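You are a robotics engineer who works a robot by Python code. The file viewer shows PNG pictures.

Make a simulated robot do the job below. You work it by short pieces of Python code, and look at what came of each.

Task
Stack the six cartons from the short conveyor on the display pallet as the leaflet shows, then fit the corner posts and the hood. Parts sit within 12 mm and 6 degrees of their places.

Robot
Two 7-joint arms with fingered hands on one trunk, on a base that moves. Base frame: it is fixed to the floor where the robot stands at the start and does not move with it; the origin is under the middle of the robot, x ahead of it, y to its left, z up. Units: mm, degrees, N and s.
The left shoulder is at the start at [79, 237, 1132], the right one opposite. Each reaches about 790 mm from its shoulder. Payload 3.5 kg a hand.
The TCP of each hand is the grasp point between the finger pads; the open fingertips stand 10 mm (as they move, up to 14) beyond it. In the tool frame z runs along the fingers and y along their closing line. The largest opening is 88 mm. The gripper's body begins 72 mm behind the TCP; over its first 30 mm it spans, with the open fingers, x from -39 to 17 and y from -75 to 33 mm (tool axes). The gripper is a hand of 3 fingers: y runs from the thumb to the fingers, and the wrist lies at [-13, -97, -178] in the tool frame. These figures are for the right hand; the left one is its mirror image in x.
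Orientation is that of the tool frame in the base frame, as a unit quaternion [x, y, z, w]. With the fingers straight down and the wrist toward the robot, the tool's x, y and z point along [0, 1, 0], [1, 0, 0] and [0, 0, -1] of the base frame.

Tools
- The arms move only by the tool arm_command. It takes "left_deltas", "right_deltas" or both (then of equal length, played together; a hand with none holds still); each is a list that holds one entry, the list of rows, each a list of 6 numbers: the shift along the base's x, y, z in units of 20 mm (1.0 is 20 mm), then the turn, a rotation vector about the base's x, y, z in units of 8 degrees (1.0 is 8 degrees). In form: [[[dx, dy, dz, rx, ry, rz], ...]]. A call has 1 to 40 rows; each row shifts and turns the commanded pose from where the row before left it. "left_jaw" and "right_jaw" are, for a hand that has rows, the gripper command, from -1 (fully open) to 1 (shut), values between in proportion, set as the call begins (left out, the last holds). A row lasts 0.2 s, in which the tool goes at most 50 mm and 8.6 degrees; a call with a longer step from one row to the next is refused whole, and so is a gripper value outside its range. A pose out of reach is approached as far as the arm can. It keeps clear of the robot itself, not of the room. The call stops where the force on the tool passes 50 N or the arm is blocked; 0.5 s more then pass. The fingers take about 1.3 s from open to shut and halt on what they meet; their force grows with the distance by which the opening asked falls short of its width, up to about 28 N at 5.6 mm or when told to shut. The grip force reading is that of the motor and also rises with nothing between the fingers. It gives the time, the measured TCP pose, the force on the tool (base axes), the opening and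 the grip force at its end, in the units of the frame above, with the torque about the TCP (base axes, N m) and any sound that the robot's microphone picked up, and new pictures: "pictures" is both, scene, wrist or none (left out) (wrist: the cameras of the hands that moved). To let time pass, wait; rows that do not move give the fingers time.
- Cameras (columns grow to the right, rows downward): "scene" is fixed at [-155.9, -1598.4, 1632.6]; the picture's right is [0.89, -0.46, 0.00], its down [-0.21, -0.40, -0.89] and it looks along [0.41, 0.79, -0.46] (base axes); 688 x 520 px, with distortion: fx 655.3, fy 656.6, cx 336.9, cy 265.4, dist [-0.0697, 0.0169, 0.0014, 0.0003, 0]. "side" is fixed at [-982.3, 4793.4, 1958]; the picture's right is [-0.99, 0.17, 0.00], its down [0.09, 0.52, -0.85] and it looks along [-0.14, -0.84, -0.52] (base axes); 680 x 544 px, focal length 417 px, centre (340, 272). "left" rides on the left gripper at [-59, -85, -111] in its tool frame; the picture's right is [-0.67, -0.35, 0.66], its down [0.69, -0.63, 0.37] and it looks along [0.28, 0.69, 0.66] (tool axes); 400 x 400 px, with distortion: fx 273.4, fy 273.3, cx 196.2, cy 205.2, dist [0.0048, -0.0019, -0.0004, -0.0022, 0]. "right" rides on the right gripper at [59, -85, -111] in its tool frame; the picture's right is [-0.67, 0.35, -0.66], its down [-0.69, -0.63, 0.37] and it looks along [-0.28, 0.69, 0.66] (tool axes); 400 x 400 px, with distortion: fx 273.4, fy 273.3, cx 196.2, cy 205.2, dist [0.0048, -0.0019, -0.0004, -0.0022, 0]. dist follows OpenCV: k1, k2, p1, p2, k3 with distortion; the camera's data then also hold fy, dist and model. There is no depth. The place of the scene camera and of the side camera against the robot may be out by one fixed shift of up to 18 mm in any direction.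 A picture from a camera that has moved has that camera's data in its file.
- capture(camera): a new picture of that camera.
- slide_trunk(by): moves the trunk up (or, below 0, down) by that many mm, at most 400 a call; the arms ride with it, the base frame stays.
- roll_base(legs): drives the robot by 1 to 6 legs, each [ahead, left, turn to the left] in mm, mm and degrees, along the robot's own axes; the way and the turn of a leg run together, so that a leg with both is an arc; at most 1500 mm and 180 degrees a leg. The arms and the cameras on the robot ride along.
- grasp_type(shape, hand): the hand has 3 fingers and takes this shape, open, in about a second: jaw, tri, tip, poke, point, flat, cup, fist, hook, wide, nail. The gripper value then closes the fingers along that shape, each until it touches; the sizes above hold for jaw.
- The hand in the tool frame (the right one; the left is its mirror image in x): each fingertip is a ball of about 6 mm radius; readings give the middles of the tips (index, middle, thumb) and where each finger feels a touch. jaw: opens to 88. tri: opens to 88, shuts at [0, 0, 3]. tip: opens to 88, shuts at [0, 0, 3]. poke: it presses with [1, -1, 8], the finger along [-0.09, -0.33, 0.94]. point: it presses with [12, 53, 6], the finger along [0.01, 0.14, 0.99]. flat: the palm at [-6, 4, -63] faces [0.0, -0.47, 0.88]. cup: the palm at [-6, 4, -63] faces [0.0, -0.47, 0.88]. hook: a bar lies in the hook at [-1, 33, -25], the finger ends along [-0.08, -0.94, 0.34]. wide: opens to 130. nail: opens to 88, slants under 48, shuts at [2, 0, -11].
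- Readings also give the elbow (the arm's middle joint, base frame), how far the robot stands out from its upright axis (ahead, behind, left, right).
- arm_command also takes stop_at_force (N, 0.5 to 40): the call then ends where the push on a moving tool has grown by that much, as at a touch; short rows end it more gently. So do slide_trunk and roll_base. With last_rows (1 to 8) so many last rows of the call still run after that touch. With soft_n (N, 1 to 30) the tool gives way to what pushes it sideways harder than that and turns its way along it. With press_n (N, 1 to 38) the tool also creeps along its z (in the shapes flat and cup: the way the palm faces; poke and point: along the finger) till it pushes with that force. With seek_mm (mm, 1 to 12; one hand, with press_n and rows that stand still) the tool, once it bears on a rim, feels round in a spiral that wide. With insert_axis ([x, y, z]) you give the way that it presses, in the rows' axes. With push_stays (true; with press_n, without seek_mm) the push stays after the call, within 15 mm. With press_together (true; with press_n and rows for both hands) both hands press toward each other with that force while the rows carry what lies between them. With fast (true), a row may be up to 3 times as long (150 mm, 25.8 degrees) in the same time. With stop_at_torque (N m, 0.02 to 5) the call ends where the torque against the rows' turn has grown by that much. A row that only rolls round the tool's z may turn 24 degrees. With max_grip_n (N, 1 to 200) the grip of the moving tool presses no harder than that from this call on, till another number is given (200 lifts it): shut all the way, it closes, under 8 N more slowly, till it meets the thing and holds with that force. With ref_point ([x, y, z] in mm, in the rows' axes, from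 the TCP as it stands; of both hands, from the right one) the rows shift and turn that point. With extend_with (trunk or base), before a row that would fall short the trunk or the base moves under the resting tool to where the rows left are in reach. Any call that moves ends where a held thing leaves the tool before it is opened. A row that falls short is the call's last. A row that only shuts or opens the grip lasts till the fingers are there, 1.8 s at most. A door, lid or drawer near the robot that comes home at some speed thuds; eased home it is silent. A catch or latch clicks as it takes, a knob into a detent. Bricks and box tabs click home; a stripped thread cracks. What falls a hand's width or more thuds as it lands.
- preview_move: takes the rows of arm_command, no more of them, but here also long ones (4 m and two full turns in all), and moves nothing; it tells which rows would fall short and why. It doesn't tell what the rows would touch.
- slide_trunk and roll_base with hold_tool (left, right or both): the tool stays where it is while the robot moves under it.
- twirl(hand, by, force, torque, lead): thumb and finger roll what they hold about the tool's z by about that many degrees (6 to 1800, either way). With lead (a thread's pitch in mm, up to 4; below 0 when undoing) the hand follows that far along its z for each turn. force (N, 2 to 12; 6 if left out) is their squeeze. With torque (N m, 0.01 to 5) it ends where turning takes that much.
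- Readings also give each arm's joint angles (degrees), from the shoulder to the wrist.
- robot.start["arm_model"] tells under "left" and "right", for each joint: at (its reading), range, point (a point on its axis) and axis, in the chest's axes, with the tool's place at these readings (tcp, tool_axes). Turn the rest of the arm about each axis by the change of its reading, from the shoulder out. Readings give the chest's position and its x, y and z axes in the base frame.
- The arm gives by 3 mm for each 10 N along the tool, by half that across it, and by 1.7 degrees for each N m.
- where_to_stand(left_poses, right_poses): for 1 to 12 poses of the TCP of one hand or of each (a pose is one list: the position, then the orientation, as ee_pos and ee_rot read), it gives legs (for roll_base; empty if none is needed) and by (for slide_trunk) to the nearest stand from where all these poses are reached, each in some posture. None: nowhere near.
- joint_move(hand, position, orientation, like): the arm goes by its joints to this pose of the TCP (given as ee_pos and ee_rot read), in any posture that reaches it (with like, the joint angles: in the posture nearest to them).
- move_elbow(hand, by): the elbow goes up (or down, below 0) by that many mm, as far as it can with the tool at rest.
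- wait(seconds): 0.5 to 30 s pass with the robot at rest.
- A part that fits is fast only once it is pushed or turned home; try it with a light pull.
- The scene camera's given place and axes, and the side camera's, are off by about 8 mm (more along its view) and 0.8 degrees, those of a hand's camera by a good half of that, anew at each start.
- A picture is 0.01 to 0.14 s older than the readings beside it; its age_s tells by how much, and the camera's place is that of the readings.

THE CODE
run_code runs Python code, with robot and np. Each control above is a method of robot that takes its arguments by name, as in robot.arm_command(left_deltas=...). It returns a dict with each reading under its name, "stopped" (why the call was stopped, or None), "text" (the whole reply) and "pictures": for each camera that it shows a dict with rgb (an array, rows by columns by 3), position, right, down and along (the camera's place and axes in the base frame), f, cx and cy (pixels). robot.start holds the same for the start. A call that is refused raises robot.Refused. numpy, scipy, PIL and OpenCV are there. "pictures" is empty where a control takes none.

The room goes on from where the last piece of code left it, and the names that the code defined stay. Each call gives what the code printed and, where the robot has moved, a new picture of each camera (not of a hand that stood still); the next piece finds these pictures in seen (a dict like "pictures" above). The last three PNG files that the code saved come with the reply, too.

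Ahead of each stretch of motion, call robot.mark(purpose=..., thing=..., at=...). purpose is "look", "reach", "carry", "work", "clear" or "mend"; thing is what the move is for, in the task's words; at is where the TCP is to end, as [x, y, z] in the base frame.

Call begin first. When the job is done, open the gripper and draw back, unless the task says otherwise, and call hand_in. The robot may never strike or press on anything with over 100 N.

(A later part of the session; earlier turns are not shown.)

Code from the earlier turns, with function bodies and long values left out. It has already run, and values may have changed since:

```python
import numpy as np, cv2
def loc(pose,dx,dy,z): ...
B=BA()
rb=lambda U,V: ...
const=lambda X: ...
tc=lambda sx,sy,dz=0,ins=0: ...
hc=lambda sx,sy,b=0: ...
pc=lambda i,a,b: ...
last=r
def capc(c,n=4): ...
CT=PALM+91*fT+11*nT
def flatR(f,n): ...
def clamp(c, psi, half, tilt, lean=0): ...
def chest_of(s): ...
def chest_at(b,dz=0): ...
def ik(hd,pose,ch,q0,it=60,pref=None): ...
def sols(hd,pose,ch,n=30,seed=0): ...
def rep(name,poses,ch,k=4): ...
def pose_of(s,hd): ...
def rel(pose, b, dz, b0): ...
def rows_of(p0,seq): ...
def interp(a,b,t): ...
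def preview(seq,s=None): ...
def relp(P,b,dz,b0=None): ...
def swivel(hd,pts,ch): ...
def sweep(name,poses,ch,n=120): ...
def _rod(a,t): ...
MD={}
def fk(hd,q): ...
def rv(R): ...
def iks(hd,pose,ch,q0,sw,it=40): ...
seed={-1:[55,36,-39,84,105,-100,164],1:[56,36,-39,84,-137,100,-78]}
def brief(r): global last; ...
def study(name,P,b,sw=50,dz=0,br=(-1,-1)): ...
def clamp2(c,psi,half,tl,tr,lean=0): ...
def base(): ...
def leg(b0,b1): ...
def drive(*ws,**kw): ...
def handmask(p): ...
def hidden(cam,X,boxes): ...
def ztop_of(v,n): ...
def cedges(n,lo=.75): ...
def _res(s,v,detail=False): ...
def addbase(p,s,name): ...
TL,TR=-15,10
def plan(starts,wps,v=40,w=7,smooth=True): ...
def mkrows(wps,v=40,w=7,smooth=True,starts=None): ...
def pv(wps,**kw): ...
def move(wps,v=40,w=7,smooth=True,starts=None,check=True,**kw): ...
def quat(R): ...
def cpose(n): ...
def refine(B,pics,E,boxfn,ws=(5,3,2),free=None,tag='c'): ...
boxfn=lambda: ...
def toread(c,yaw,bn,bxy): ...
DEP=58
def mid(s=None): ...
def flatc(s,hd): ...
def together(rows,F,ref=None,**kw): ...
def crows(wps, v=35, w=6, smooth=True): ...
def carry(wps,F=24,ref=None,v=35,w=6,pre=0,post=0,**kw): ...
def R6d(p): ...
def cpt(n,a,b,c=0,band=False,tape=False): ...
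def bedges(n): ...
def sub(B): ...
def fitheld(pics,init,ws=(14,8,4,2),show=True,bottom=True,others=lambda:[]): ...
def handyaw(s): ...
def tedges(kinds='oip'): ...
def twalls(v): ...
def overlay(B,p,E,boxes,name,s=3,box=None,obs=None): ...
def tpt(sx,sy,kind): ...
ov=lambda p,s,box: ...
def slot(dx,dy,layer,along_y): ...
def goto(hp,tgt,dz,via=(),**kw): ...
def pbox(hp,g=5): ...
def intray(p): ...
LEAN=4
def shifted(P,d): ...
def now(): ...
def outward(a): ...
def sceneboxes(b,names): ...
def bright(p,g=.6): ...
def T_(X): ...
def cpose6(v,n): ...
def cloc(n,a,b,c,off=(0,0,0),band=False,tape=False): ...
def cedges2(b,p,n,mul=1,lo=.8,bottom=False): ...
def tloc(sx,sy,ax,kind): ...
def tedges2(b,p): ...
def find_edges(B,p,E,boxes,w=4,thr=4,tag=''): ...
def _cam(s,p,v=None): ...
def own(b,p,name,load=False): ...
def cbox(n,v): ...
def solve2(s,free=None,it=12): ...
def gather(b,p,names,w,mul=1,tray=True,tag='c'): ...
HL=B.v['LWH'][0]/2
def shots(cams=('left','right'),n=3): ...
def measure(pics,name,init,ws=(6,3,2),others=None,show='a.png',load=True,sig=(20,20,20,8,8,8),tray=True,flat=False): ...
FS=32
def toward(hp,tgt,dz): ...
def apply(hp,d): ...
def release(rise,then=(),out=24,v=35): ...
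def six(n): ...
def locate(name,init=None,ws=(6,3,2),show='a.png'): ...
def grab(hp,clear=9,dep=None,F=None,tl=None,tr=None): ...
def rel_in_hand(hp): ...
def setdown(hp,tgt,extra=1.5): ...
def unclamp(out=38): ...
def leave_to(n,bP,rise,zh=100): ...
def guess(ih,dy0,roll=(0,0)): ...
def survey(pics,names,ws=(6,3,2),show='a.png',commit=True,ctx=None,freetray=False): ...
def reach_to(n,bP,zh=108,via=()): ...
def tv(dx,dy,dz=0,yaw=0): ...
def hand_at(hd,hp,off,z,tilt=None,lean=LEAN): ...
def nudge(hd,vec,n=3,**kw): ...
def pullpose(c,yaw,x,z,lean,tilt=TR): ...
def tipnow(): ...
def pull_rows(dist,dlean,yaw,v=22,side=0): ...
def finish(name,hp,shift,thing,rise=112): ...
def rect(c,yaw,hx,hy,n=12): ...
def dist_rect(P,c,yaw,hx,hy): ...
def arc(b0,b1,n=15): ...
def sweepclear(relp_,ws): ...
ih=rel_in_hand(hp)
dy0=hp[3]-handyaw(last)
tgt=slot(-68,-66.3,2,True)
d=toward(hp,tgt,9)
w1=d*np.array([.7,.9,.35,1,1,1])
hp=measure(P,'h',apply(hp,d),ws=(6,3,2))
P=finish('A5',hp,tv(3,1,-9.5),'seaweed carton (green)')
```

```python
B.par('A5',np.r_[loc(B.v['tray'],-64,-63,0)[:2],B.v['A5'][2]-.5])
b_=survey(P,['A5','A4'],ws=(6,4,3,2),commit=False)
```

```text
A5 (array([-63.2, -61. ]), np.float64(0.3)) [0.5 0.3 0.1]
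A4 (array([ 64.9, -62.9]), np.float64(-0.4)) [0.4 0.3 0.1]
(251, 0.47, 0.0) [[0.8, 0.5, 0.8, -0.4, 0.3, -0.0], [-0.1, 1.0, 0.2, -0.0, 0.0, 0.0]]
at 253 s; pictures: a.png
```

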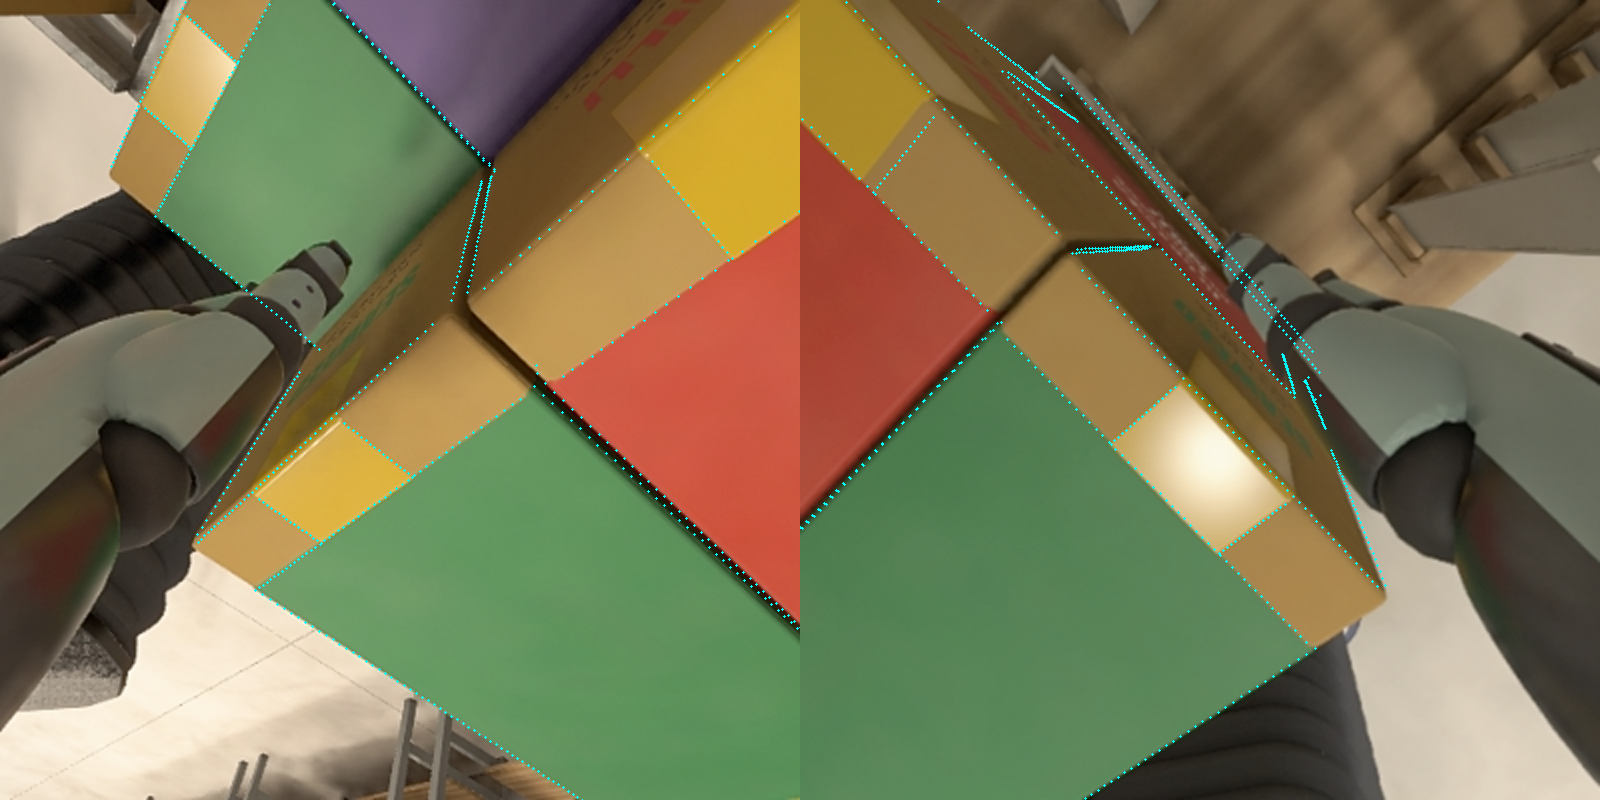

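```python
B.par('A5',b_.v['A5']); B.par('A4',np.r_[(B.v['A4'][:2]+b_.v['A4'][:2])/2,B.v['A4'][2]])
print(six('PB'),HL,CT)
c,yaw=cpose('PB')
for bP in [(10,109,56),(10,80,56),(5,130,56),(10,110,62)]:
    study('pick %s'%(bP,),clamp2(c-[0,0,DEP],yaw+90,HL,TL,TR,LEAN),bP,br=(1,-1))
    study('lift',clamp2(c+[0,0,216-DEP],yaw+90,HL,TL,TR,LEAN),bP,br=(1,-1))
t=slot(0,131,2,False); print(t)
for bP in [(30,-123,56),(30,-150,56)]:
    study('place %s'%(bP,),clamp2(t[:3]-[0,0,DEP],t[3]+90,HL,TL,TR,LEAN),bP,br=(1,-1))
    study('rise',clamp2(t[:3]+[0,0,104-DEP],t[3]+90,HL+22,TL,TR,LEAN),bP,br=(1,-1))
```

```text
[450.16888867 259.22781882 835.6389649    4.43435979   0.           0.        ] 130.31680766806855 [  0.          79.08666148 -10.42630631]
pick (10, 109, 56)
    l [47, 3, -73, 87, -164, 71, 21] m0  elb [-21, 419, 1012] wr [236, 290, 1002]
    r [29, 43, -9, 58, 114, -124, 86] m39  elb [463, 23, 1044] wr [665, 223, 1001]
lift
    l [64, 1, -54, 105, -166, 109, 14] m-1  elb [35, 449, 1089] wr [236, 290, 1218]
    r [37, 57, -3, 79, 168, -168, 145] m-3  elb [507, 5, 1118] wr [665, 223, 1217]
pick (10, 80, 56)
    l [47, 5, -70, 86, -161, 71, 16] m2  elb [-30, 399, 1013] wr [236, 290, 1002]
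    r [35, 41, -13, 52, 113, -121, 84] m42  elb [466, 22, 1053] wr [665, 223, 1001]
lift
    l [64, 4, -52, 105, -163, 108, 11] m1  elb [23, 433, 1089] wr [236, 290, 1218]
    r [42, 55, -7, 75, 160, -161, 139] m2  elb [509, 0, 1125] wr [665, 223, 1217]
pick (5, 130, 56)
    l [48, 0, -75, 85, -165, 71, 24] m-1  elb [-14, 430, 1014] wr [236, 290, 1002]
    r [27, 44, -6, 59, 115, -126, 86] m37  elb [457, 29, 1042] wr [665, 223, 1001]
lift
    l [65, -2, -55, 104, -167, 109, 16] m-3  elb [41, 457, 1090] wr [236, 290, 1218]
    r [34, 59, 0, 80, -180, -180, 156] m-15  elb [500, 10, 1117] wr [665, 223, 1217]
pick (10, 110, 62)
    l [49, -3, -75, 82, -161, 70, 16] m3  elb [-29, 400, 1017] wr [236, 290, 1002]
    r [19, 45, 1, 65, 116, -126, 89] m37  elb [465, 19, 1034] wr [665, 223, 1001]
lift
    l [66, -4, -55, 101, -163, 106, 11] m0  elb [20, 433, 1094] wr [236, 290, 1218]
    r [25, 61, 8, 85, 177, -175, 154] m-12  elb [511, 5, 1110] wr [665, 223, 1217]
[ 487.58505431   27.02499119 1025.97251025    4.48177488]
place (30, -123, 56)
    l [63, 0, -56, 100, -165, 103, 14] m0  elb [56, 209, 1082] wr [273, 57, 1192]
    r [37, 56, -4, 73, 158, -162, 133] m2  elb [525, -221, 1114] wr [702, -9, 1191]
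rise
    l [73, -1, -45, 106, -165, 121, 11] m-1  elb [80, 217, 1132] wr [251, 56, 1296]
    r [52, 63, -10, 65, -159, 163, 171] m1 X34 elb [545, -200, 1182] wr [724, -7, 1296]
place (30, -150, 56)
    l [63, 2, -54, 100, -162, 102, 11] m1  elb [46, 194, 1083] wr [273, 57, 1192]
    r [42, 54, -8, 69, 152, -157, 128] m7  elb [526, -225, 1121] wr [702, -9, 1191]
rise
    l [73, 2, -44, 106, -163, 120, 8] m1  elb [69, 205, 1132] wr [251, 56, 1296]
    r [57, 61, -16, 60, -156, 159, 173] m-1 X26 elb [543, -203, 1188] wr [725, -7, 1295]
at 253 s; pictures: none, as the robot has not moved
```

```python
print(MD['right'][5].T, MD['left'][5].T)
print('swivel now',[swivel(h_,fk(h_,np.array(last[[k for k in last if k.startswith(h_) and 'joint' in k and 'allow' not in k][0]]))[2]@chest_of(last)[1].T,chest_of(last)) for h_ in ('left','right')])
for dz in (60,104):
  for bP in [(10,109,56),(10,109,62)]:
    for sw in (60,):
      study('pick %s dz%d'%(bP,dz),clamp2(c-[0,0,DEP],yaw+90,HL,TL,TR,LEAN),bP,sw,dz,br=(1,-1))
      study('lift',clamp2(c+[0,0,212-DEP],yaw+90,HL,TL,TR,LEAN),bP,sw,dz,br=(1,-1))
      study('place',clamp2(t[:3]-[0,0,DEP],t[3]+90,HL,TL,TR,LEAN),(28,bP[1]-232,bP[2]),sw,dz,br=(1,-1))
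      study('rise',clamp2(t[:3]+[0,0,104-DEP],t[3]+90,HL+22,TL,TR,LEAN),(28,bP[1]-232,bP[2]),sw,dz,br=(1,-1))
```

```text
[[ -66.  -23. -147.    2. -164. -164. -172.]
 [ 170.  147.  147.  144.  164.  164.  172.]] [[ -66.  -23. -147.    2. -164. -164. -172.]
 [ 170.  147.  147.  144.  164.  164.  172.]]
swivel now [np.float64(89.54532660862799), np.float64(82.53738879104046)]
pick (10, 109, 56) dz60
    l [50, 1, -84, 76, -157, 55, 29] m7  elb [-10, 417, 1079] wr [236, 290, 1002]
    r [34, 42, -22, 42, 112, -107, 68] m39  elb [463, 49, 1109] wr [665, 223, 1001]
lift
    l [65, 6, -66, 103, -158, 91, 26] m6  elb [19, 467, 1150] wr [236, 290, 1214]
    r [33, 59, -12, 77, 144, -138, 114] m20  elb [503, -11, 1172] wr [665, 223, 1213]
place
    l [65, 4, -68, 96, -157, 86, 25] m7  elb [44, 224, 1146] wr [273, 57, 1192]
    r [35, 57, -14, 69, 140, -136, 106] m24  elb [521, -231, 1170] wr [702, -9, 1191]
rise
    l [72, 5, -57, 106, -156, 103, 23] m8  elb [58, 239, 1189] wr [251, 56, 1296]
    r [47, 64, -16, 65, 162, -155, 124] m2  elb [540, -217, 1228] wr [724, -7, 1295]
pick (10, 109, 62) dz60
    l [52, -4, -85, 70, -152, 53, 24] m12  elb [-18, 396, 1084] wr [236, 290, 1002]
    r [23, 46, -12, 51, 112, -109, 72] m48  elb [468, 38, 1098] wr [665, 223, 1001]
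lift
    l [67, 1, -67, 98, -155, 88, 22] m9  elb [4, 449, 1155] wr [236, 290, 1214]
    r [21, 62, 0, 82, 145, -139, 116] m18  elb [507, -12, 1165] wr [665, 223, 1213]
place
    l [66, -2, -69, 92, -154, 83, 21] m10  elb [30, 205, 1151] wr [273, 57, 1192]
    r [23, 61, -3, 75, 141, -138, 109] m22  elb [526, -233, 1163] wr [702, -9, 1191]
rise
    l [74, 0, -58, 102, -153, 100, 20] m10  elb [42, 223, 1194] wr [251, 56, 1296]
    r [33, 69, -4, 72, 165, -157, 128] m0  elb [547, -220, 1219] wr [724, -7, 1295]
pick (10, 109, 56) dz104
    l [48, -2, -86, 65, -154, 46, 28] m10  elb [-7, 397, 1113] wr [236, 290, 1002]
    r [49, 36, -57, 6, 136, -93, 43] m4 X26 elb [456, 111, 1168] wr [673, 214, 1010]
lift
    l [61, 6, -70, 100, -159, 84, 27] m5  elb [9, 461, 1176] wr [236, 290, 1214]
    r [31, 56, -13, 73, 136, -132, 105] m28  elb [495, -8, 1198] wr [665, 223, 1213]
place
    l [61, 3, -72, 93, -157, 79, 26] m6  elb [35, 217, 1173] wr [273, 57, 1192]
    r [34, 54, -16, 64, 132, -130, 97] m31  elb [513, -225, 1198] wr [702, -9, 1191]
rise
    l [68, 6, -62, 106, -157, 97, 25] m6  elb [46, 238, 1211] wr [251, 56, 1296]
    r [43, 61, -16, 64, 151, -147, 114] m12  elb [534, -218, 1250] wr [724, -7, 1295]
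pick (10, 109, 62) dz104
    l [49, -8, -88, 59, -147, 44, 21] m15  elb [-13, 373, 1118] wr [236, 290, 1002]
    r [29, 41, -16, 34, 107, -101, 59] m32  elb [461, 75, 1139] wr [665, 223, 1001]
lift
    l [63, 1, -71, 95, -156, 82, 23] m8  elb [-5, 443, 1181] wr [236, 290, 1214]
    r [19, 59, -2, 79, 137, -133, 108] m26  elb [499, -10, 1191] wr [665, 223, 1213]
place
    l [63, -2, -73, 88, -154, 77, 22] m10  elb [23, 198, 1177] wr [273, 57, 1192]
    r [22, 58, -4, 71, 133, -131, 100] m30  elb [517, -229, 1190] wr [702, -9, 1191]
rise
    l [70, 1, -63, 101, -154, 94, 21] m9  elb [31, 220, 1215] wr [251, 56, 1296]
    r [30, 66, -4, 71, 154, -149, 118] m10  elb [540, -221, 1241] wr [724, -7, 1295]
at 253 s; pictures: none, as the robot has not moved
```

```python
r=robot.slide_trunk(by=60); brief(r)
move([shifted(now(),[0,0,46])],v=25)
THING='sesame carton (purple)'
c,yaw=cpose('PB'); hov=clamp2(c+[0,0,60],yaw+90,HL+9,TL,TR,LEAN)
robot.mark(purpose='reach',thing=THING,at=hov['right'][0].round().tolist())
print(mid())
drive((5,105,27))
print(mid(),handyaw(last))
```

```text
t 254.8 stopped: None base [-5.1, 49.5, -18.7] chest [-21.6, 55.5, 1289.2]
  l [444.1, -70.8, 1092.1] F [0.2, 0.6, 0.1] T [-0.02, 0.05, 0.0] q [74, 50, -71, 99, -95, 73, -25] elb [401, 326, 1279]
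  r [442.1, -269.8, 1093.4] F [-0.2, 1.1, 0.1] T [-0.03, -0.02, -0.02] q [70, 55, -64, 76, 136, -90, 123] elb [127, -433, 1271]
t 255.9 stopped: None base [-5.0, 49.5, -18.7] chest [-22.0, 55.6, 1289.2]
  l [444.3, -70.9, 1138.7] F [-1.0, 0.0, 0.4] T [-0.01, -0.04, -0.02] q [79, 52, -69, 100, -93, 77, -25] elb [400, 325, 1306]
  r [442.4, -270.0, 1139.9] F [0.9, 1.1, -0.9] T [0.0, -0.02, 0.01] q [74, 57, -64, 77, 140, -95, 127] elb [127, -432, 1297]
  | left joints allow a turn about the tool's z of: [80.0, -300.0]
  | right joints allow a turn about the tool's z of: [30.0, -150.0]
   err l [ 0.2 -0.1  0.6] [ 0.  -0.1  0.1]
   err r [ 0.3 -0.2  0.5] [-0.  -0.1 -0.2]
(array([ 438.02166415, -171.06522102, 1075.62784022]), np.float64(289.7403320555514))
t 258.6 stopped: None base [8.3, 103.1, 27.3] chest [-10.3, 95.1, 1289.4]
  l [404.5, 341.3, 1138.0] F [-1.3, -1.1, 0.1] T [0.0, 0.0, -0.05] q [79, 52, -69, 100, -93, 77, -25] elb [89, 590, 1306]
  r [547.0, 201.6, 1140.8] F [-0.3, 0.3, 0.3] T [0.01, 0.01, -0.02] q [74, 57, -64, 77, 140, -95, 127] elb [449, -141, 1299]
(array([ 472.4432246 ,  267.20303937, 1075.72717541]), np.float64(290.21078588108116)) -37.29307411447305
at 259 s; pictures: scene, right, left, side
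```

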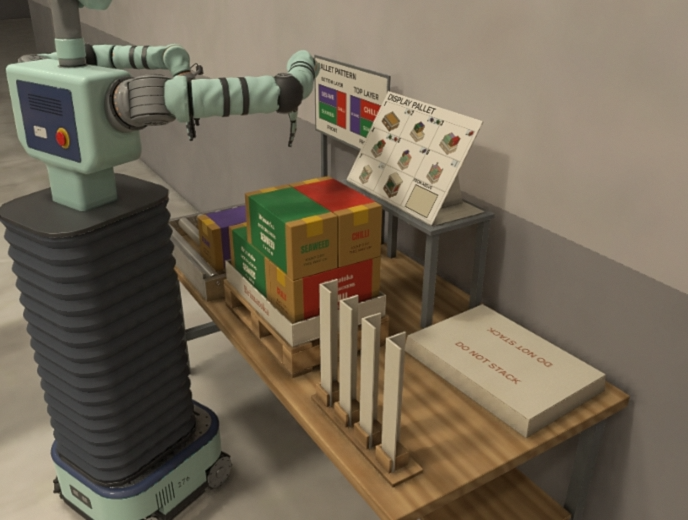

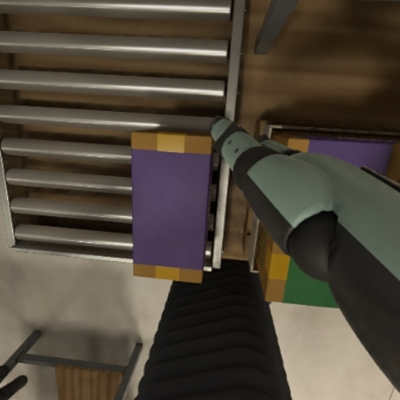

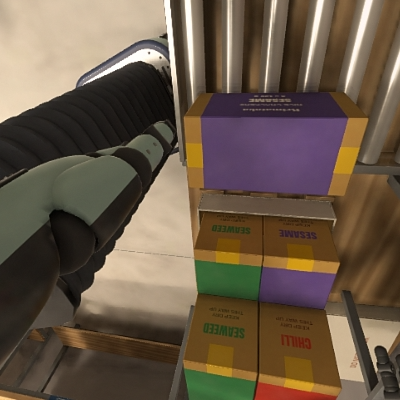

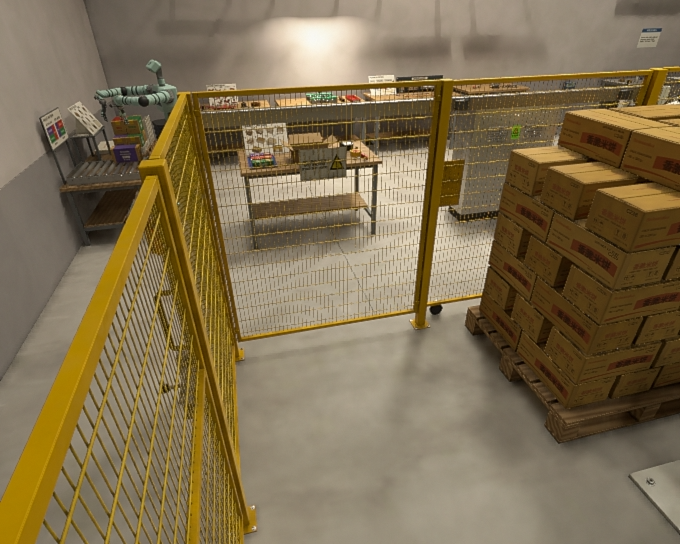

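```python
study('hold',now(),(10,109,58),80,60,br=(1,-1))
q,e,pts,m=iks('left',now()['left'],chest_at(np.array([10,109,58.]),60),seed[1],80); q2,e2,pts2,m2=iks('right',now()['right'],chest_at(np.array([10,109,58.]),60),seed[-1],80)
if m>8 and m2>8 and e<2 and e2<2:
    drive((10,109,58),hold_tool='both')
    hp=locate('PB',ws=(10,6,3,2))
```

```text
hold
    l [91, 7, -65, 60, -101, 94, -53] m29  elb [56, 474, 1283] wr [341, 443, 1302]
    r [-9, 83, 20, 106, 139, -100, 139] m25  elb [481, -153, 1260] wr [610, 100, 1305]
t 263.4 stopped: None base [7.3, 111.0, 57.2] chest [0.2, 92.2, 1289.5]
  l [407.6, 338.9, 1138.6] F [-0.8, -0.5, -1.4] T [0.0, -0.03, 0.0] q [94, 8, -74, 60, -88, 88, -54] elb [55, 468, 1310]
  r [547.7, 198.5, 1140.7] F [-0.1, 0.8, -0.8] T [0.0, 0.01, 0.0] q [45, 114, -61, 109, 152, -66, 110] elb [466, -138, 1402]
PB [461.2 259.5 836.6   4.3  -0.1  -0. ] was [450.2 259.2 835.6   4.4   0.    0. ] (239, 0.22, 0.0) [[0.2, -0.5, 0.2, -0.1, -0.0, -0.0], [0.3, 0.2, -0.2, 0.1, -0.0, 0.0]]
at 263 s; pictures: scene, right, side, a.png
```

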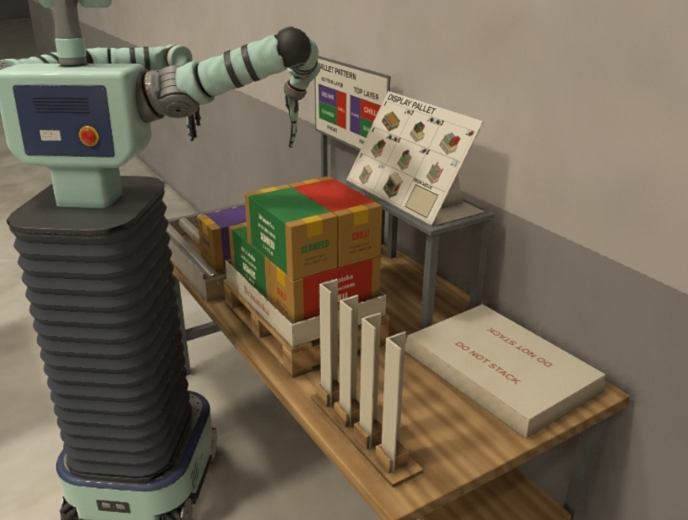

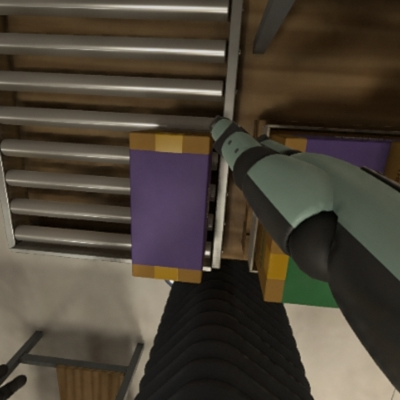

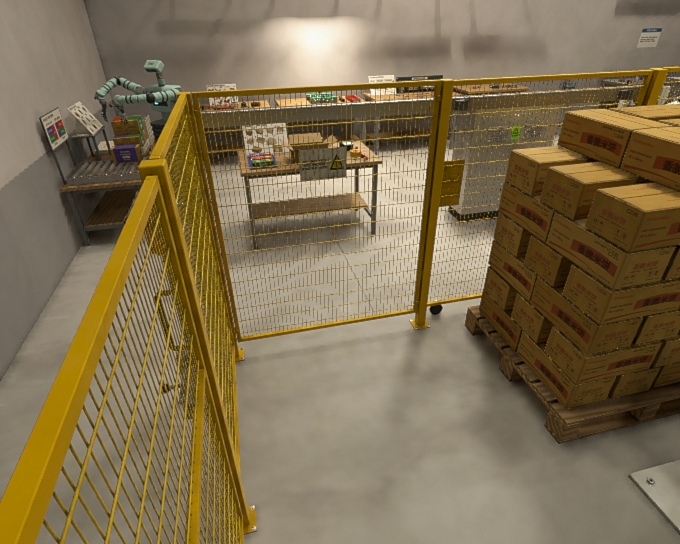

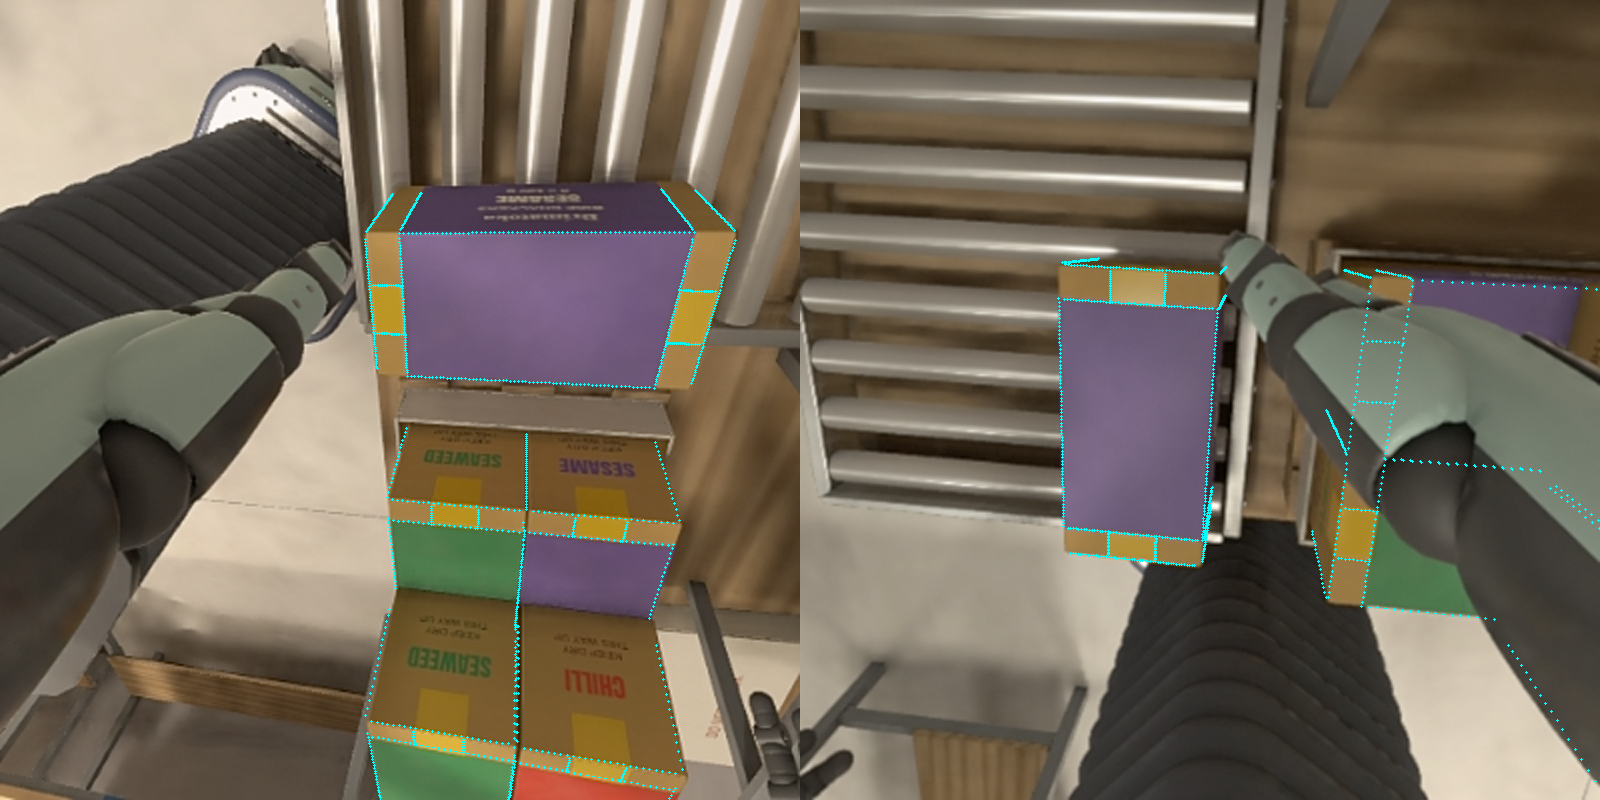

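```python
B.par('PB',hp[[0,1,3]])
W=[clamp2(np.r_[hp[:2]+[4,2],985],hp[3]+90-16,HL+12,TL,TR,LEAN),clamp2(hp[:3]+[0,0,50],hp[3]+90,HL+9,TL,TR,LEAN)]
move(W,v=30,w=6)
hp=locate('PB',ws=(6,3,2))
```

```text
t 266.4 stopped: None base [7.3, 111.0, 57.2] chest [0.9, 92.4, 1290.1]
  l [362.6, 271.7, 952.1] F [-0.9, 0.0, -0.8] T [-0.03, 0.03, 0.01] q [71, 6, -89, 92, -146, 58, 45] elb [20, 466, 1178]
  r [558.7, 253.8, 952.4] F [0.3, -0.1, 0.6] T [0.03, 0.01, -0.03] q [46, 68, -64, 62, 146, -94, 71] elb [522, 10, 1226]
  | left joints allow a turn about the tool's z of: [50.0, -140.0]
  | right joints allow a turn about the tool's z of: [50.0, -70.0]
   err l [-0.   2.1 -0.1] [-0.  -0.3 -0.1]
   err r [-0.6 -1.3 -1.1] [ 0.1 -0.2  0.1]
PB [461.3 260.9 835.9   4.5  -0.1   0.1] was [461.2 259.5 835.6   4.3   0.    0. ] (204, 0.26, 0.0) [[0.6, -0.2, 0.8, -0.1, -0.1, 0.0], [-0.5, 0.6, -0.5, 0.0, 0.0, -0.0]]
at 266 s; pictures: scene, right, left, side, a.png
```

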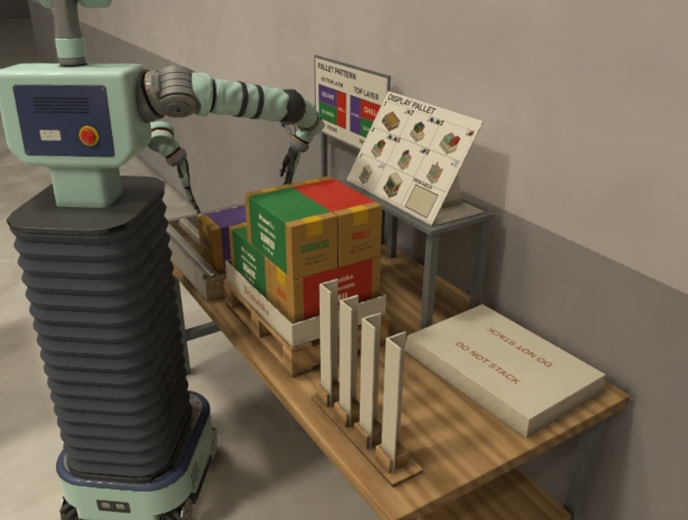

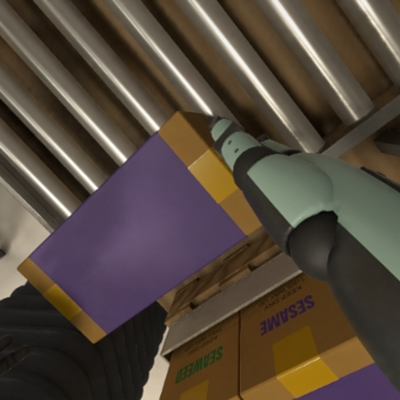

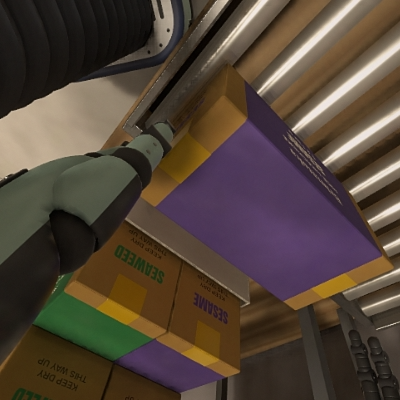

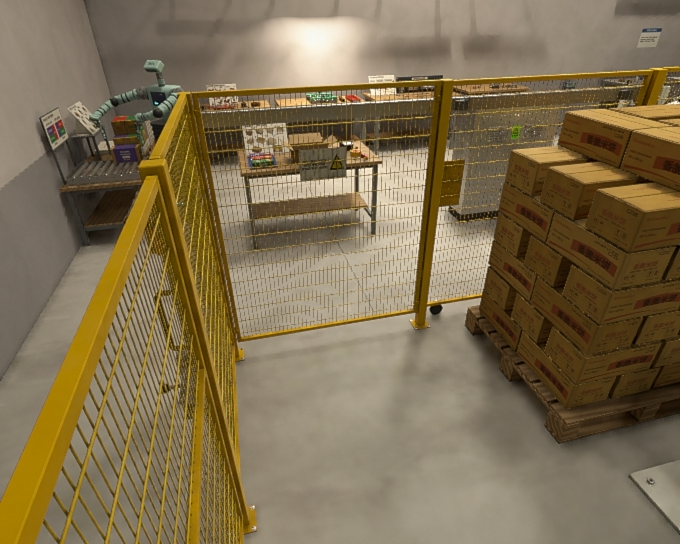

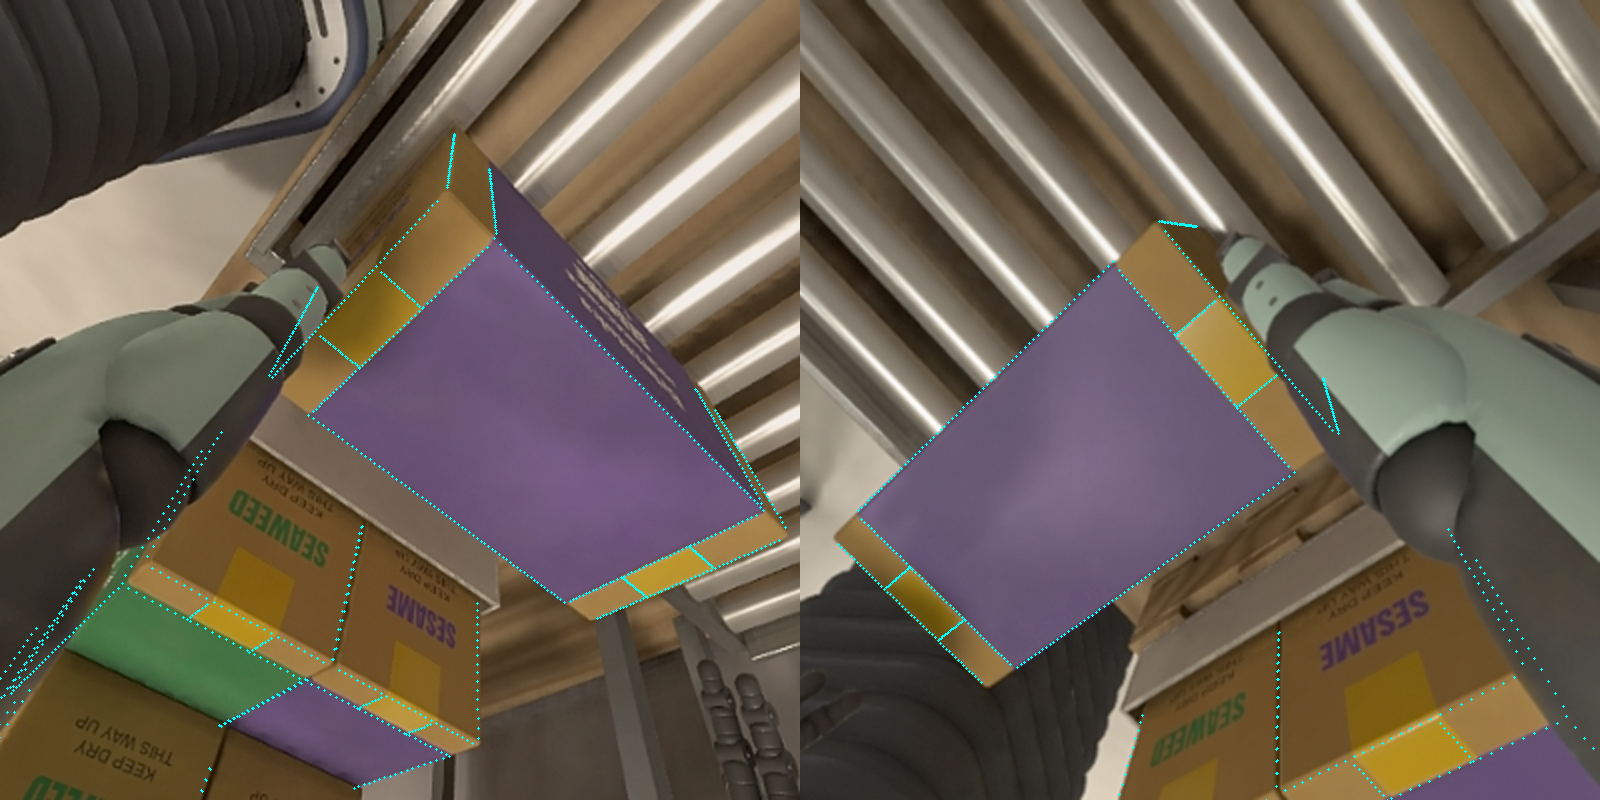

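```python
grab(hp)
ih=rel_in_hand(hp); dy0=hp[3]-handyaw(last); print(ih,dy0)
```

```text
t 268.6 stopped: None base [7.4, 111.0, 57.2] chest [0.8, 92.3, 1290.1]
  l [370.0, 270.6, 842.9] F [0.1, 0.8, 0.4] T [0.01, 0.0, 0.01] q [59, -2, -94, 72, -147, 46, 40] elb [13, 420, 1120]
  r [551.6, 258.2, 844.5] F [-0.8, 0.4, 0.2] T [0.02, 0.01, -0.03] q [43, 50, -63, 36, 142, -91, 57] elb [489, 63, 1156]
  | left joints allow a turn about the tool's z of: [40.0, -100.0]
  | right joints allow a turn about the tool's z of: [20.0, -30.0]
   err l [-0.7 -0.9 -0.6] [0.2 0.1 0. ]
   err r [ 0.1  2.1 -0.3] [0.1 0.1 0. ]
t 270.9 stopped: None base [7.4, 111.0, 57.2] chest [0.5, 93.0, 1289.8]
  l [390.1, 267.8, 842.7] F [-34.6, -0.8, -1.1] T [0.02, 1.09, 0.21] q [61, -6, -94, 64, -140, 46, 35] elb [35, 405, 1123]
  r [536.0, 259.9, 846.9] F [33.7, 1.3, -3.7] T [-0.01, -1.12, -0.85] q [40, 56, -64, 52, 136, -82, 63] elb [498, 34, 1164]
  | left_touch: [[-9.7, 80.9, -20.4], [8.8, 89.8, -15.9], [-27.8, 27.0, -47.0]]
  | right_touch: [[9.3, 82.0, -20.7], [-9.0, 91.1, -16.8], [33.6, 43.0, -38.4]]
  | left joints allow a turn about the tool's z of: [30.0, -70.0]
  | right joints allow a turn about the tool's z of: [40.0, -50.0]
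  mid [463.5 259.9 780.4] 234.6 [[-9.9, 88.6, -2.4], [9.0, 97.3, -2.4], [-34.5, 50.1, -1.1]] [[9.8, 88.2, -2.3], [-9.3, 97.8, -3.7], [33.7, 50.0, -2.0]]
[-2.1  1.2 55.6] -2.056887520335329
at 271 s; pictures: scene, right, left, side
```

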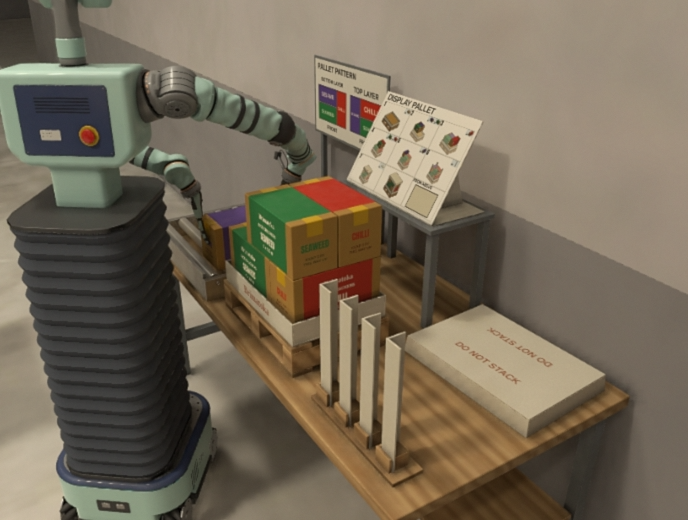

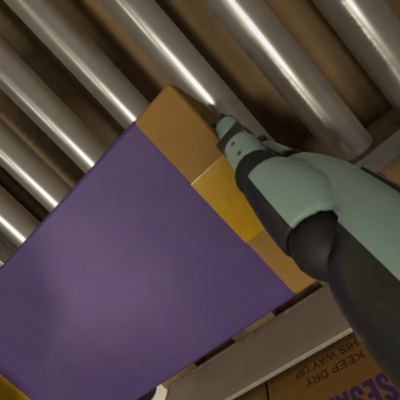

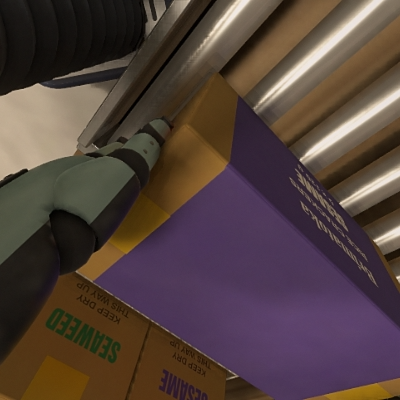

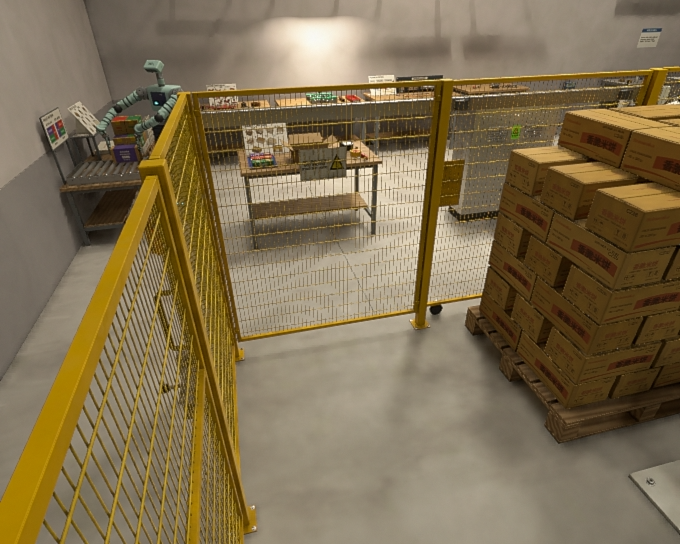

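```python
tgt=slot(2.5,133,2,False)
robot.mark(purpose='carry',thing=THING,at=(np.array(last['right_ee_pos'])+tgt[:3]-hp[:3]).round().tolist())
carry([[0,0,25,0],[4,-4,216,0]],F=FS,v=19,w=1.5)
print('fz',last['left_ft_force'][2]+last['right_ft_force'][2])
P=shots(); hp=measure(P,'h',guess(ih,dy0),ws=(10,6,3,2))
```

```text
t 274.0 stopped: None base [7.3, 111.0, 57.2] chest [0.8, 93.5, 1289.2]
  l [390.5, 263.3, 1057.6] F [-33.1, -2.4, -3.1] T [-0.04, 1.11, 0.11] q [84, 5, -79, 93, -133, 70, 40] elb [53, 465, 1251]
  r [541.9, 255.1, 1061.2] F [32.3, 1.7, -4.5] T [0.07, -1.44, -0.64] q [51, 82, -60, 82, 149, -96, 87] elb [525, -30, 1293]
  | left_touch: [[-10.8, 79.7, -17.8], [9.0, 87.8, -13.8], [-26.0, 26.0, -44.7]]
  | right_touch: [[9.2, 80.1, -18.1], [-9.9, 88.7, -15.7], [33.2, 43.0, -37.4]]
  | left joints allow a turn about the tool's z of: [50.0, -120.0]
  | right joints allow a turn about the tool's z of: [30.0, -90.0]
  mid [466.6 255.5 995.2] 240.8 [[-9.9, 88.2, 0.3], [9.4, 96.7, 0.8], [-32.6, 49.7, -0.4]] [[8.5, 88.3, 0.4], [-9.5, 98.3, 0.1], [31.9, 48.8, 0.5]]
fz -7.6
h [ 466.4  252.6 1052.     4.7    0.7    0.3] sd [0.8 0.8 1.  0.2 0.2 0.2] tray (array([ -3.4, 357.6]), np.float64(0.2)) bottom [ -4.3 359.2] (157, 0.54, 0.0) [[-2.8, -1.7, -0.7, -0.3, -0.0, 0.0], [2.9, -0.4, 0.8, 0.2, 0.2, -0.4]]
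at 274 s; pictures: scene, right, left, side, a.png
```

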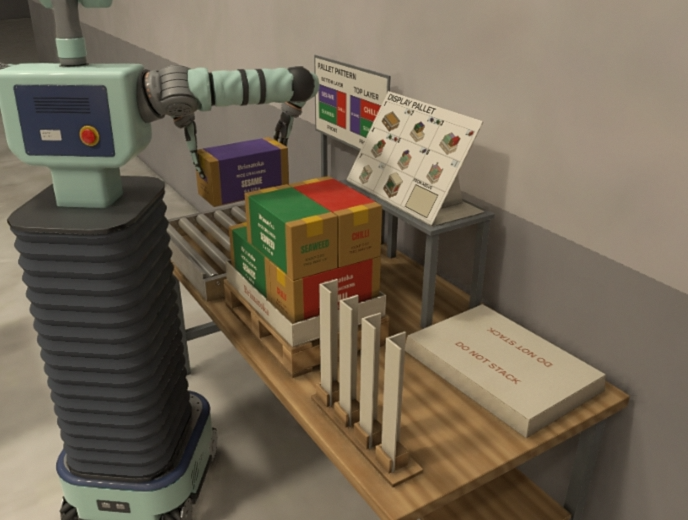

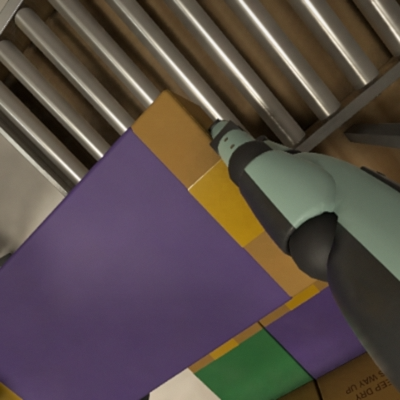

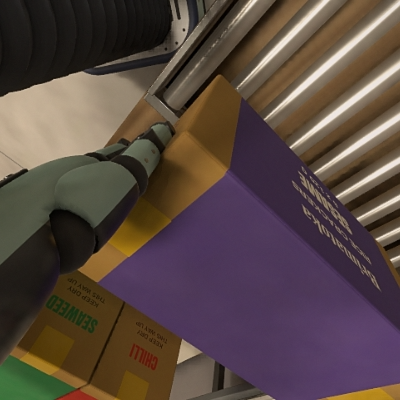

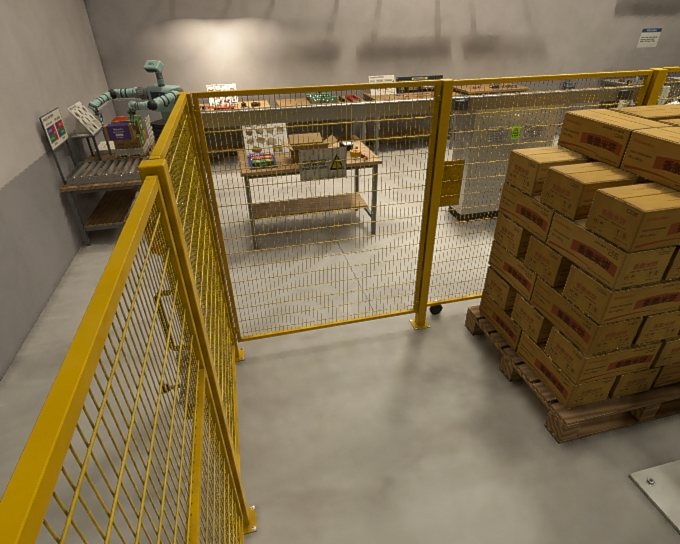

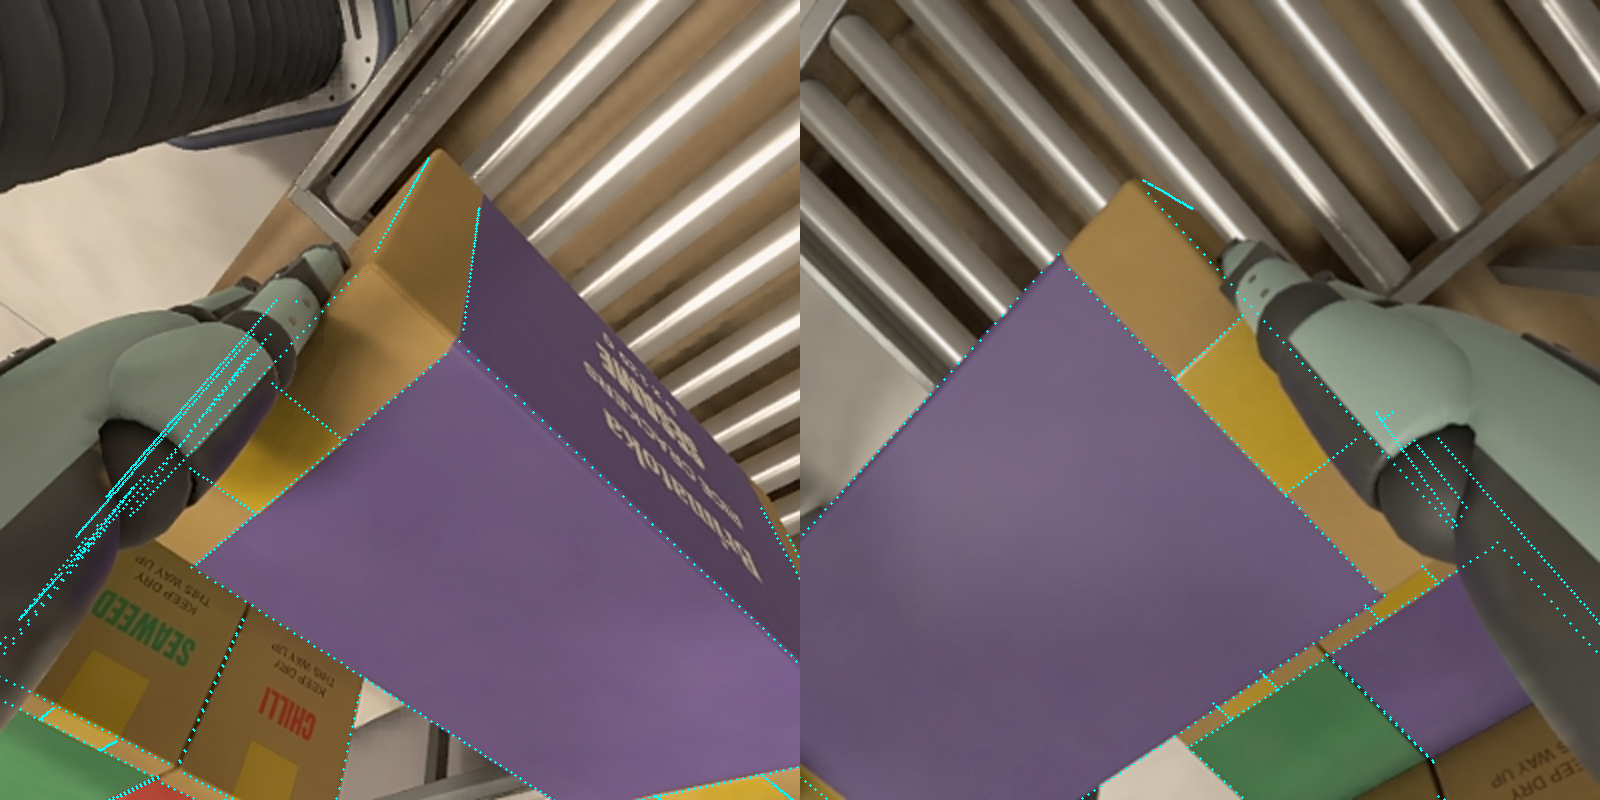

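```python
b0=base(); d=tv(3,-198)
drive((b0[0]+d[0],b0[1]+d[1],b0[2]))
P=shots(); hp=measure(P,'h',apply(hp,np.r_[(base()-b0)[:2],0,0,0,0]),ws=(10,6,3,2))
```

```text
t 276.2 stopped: None base [28.8, -86.9, 57.2] chest [23.1, -104.7, 1290.5]
  l [410.9, 65.4, 1056.4] F [-31.5, -1.9, -3.9] T [0.13, 1.35, -0.03] q [84, 5, -79, 93, -133, 70, 40] elb [70, 268, 1252]
  r [562.1, 55.9, 1061.0] F [32.1, 1.7, -5.3] T [-0.05, -1.53, -0.53] q [52, 82, -60, 82, 149, -97, 87] elb [546, -227, 1291]
  | left_touch: [[-8.8, 80.1, -17.8], [9.1, 87.2, -13.5], [-28.2, 26.8, -43.5]]
  | right_touch: [[10.0, 80.5, -17.7], [-9.2, 88.7, -14.5], [30.8, 41.8, -36.8]]
h [ 488.1   54.  1049.9    4.5    0.3    0.6] sd [0.4 0.3 0.3 0.1 0.1 0.1] tray (array([  2.6, 157.9]), np.float64(0.0)) bottom [  1.1 158.7] (201, 0.53, 0.0) [[-3.6, -0.2, 2.1, -0.1, 0.0, 0.3], [4.8, 1.3, 3.1, -0.0, 0.3, 0.2]]
at 276 s; pictures: scene, right, left, side, a.png
```

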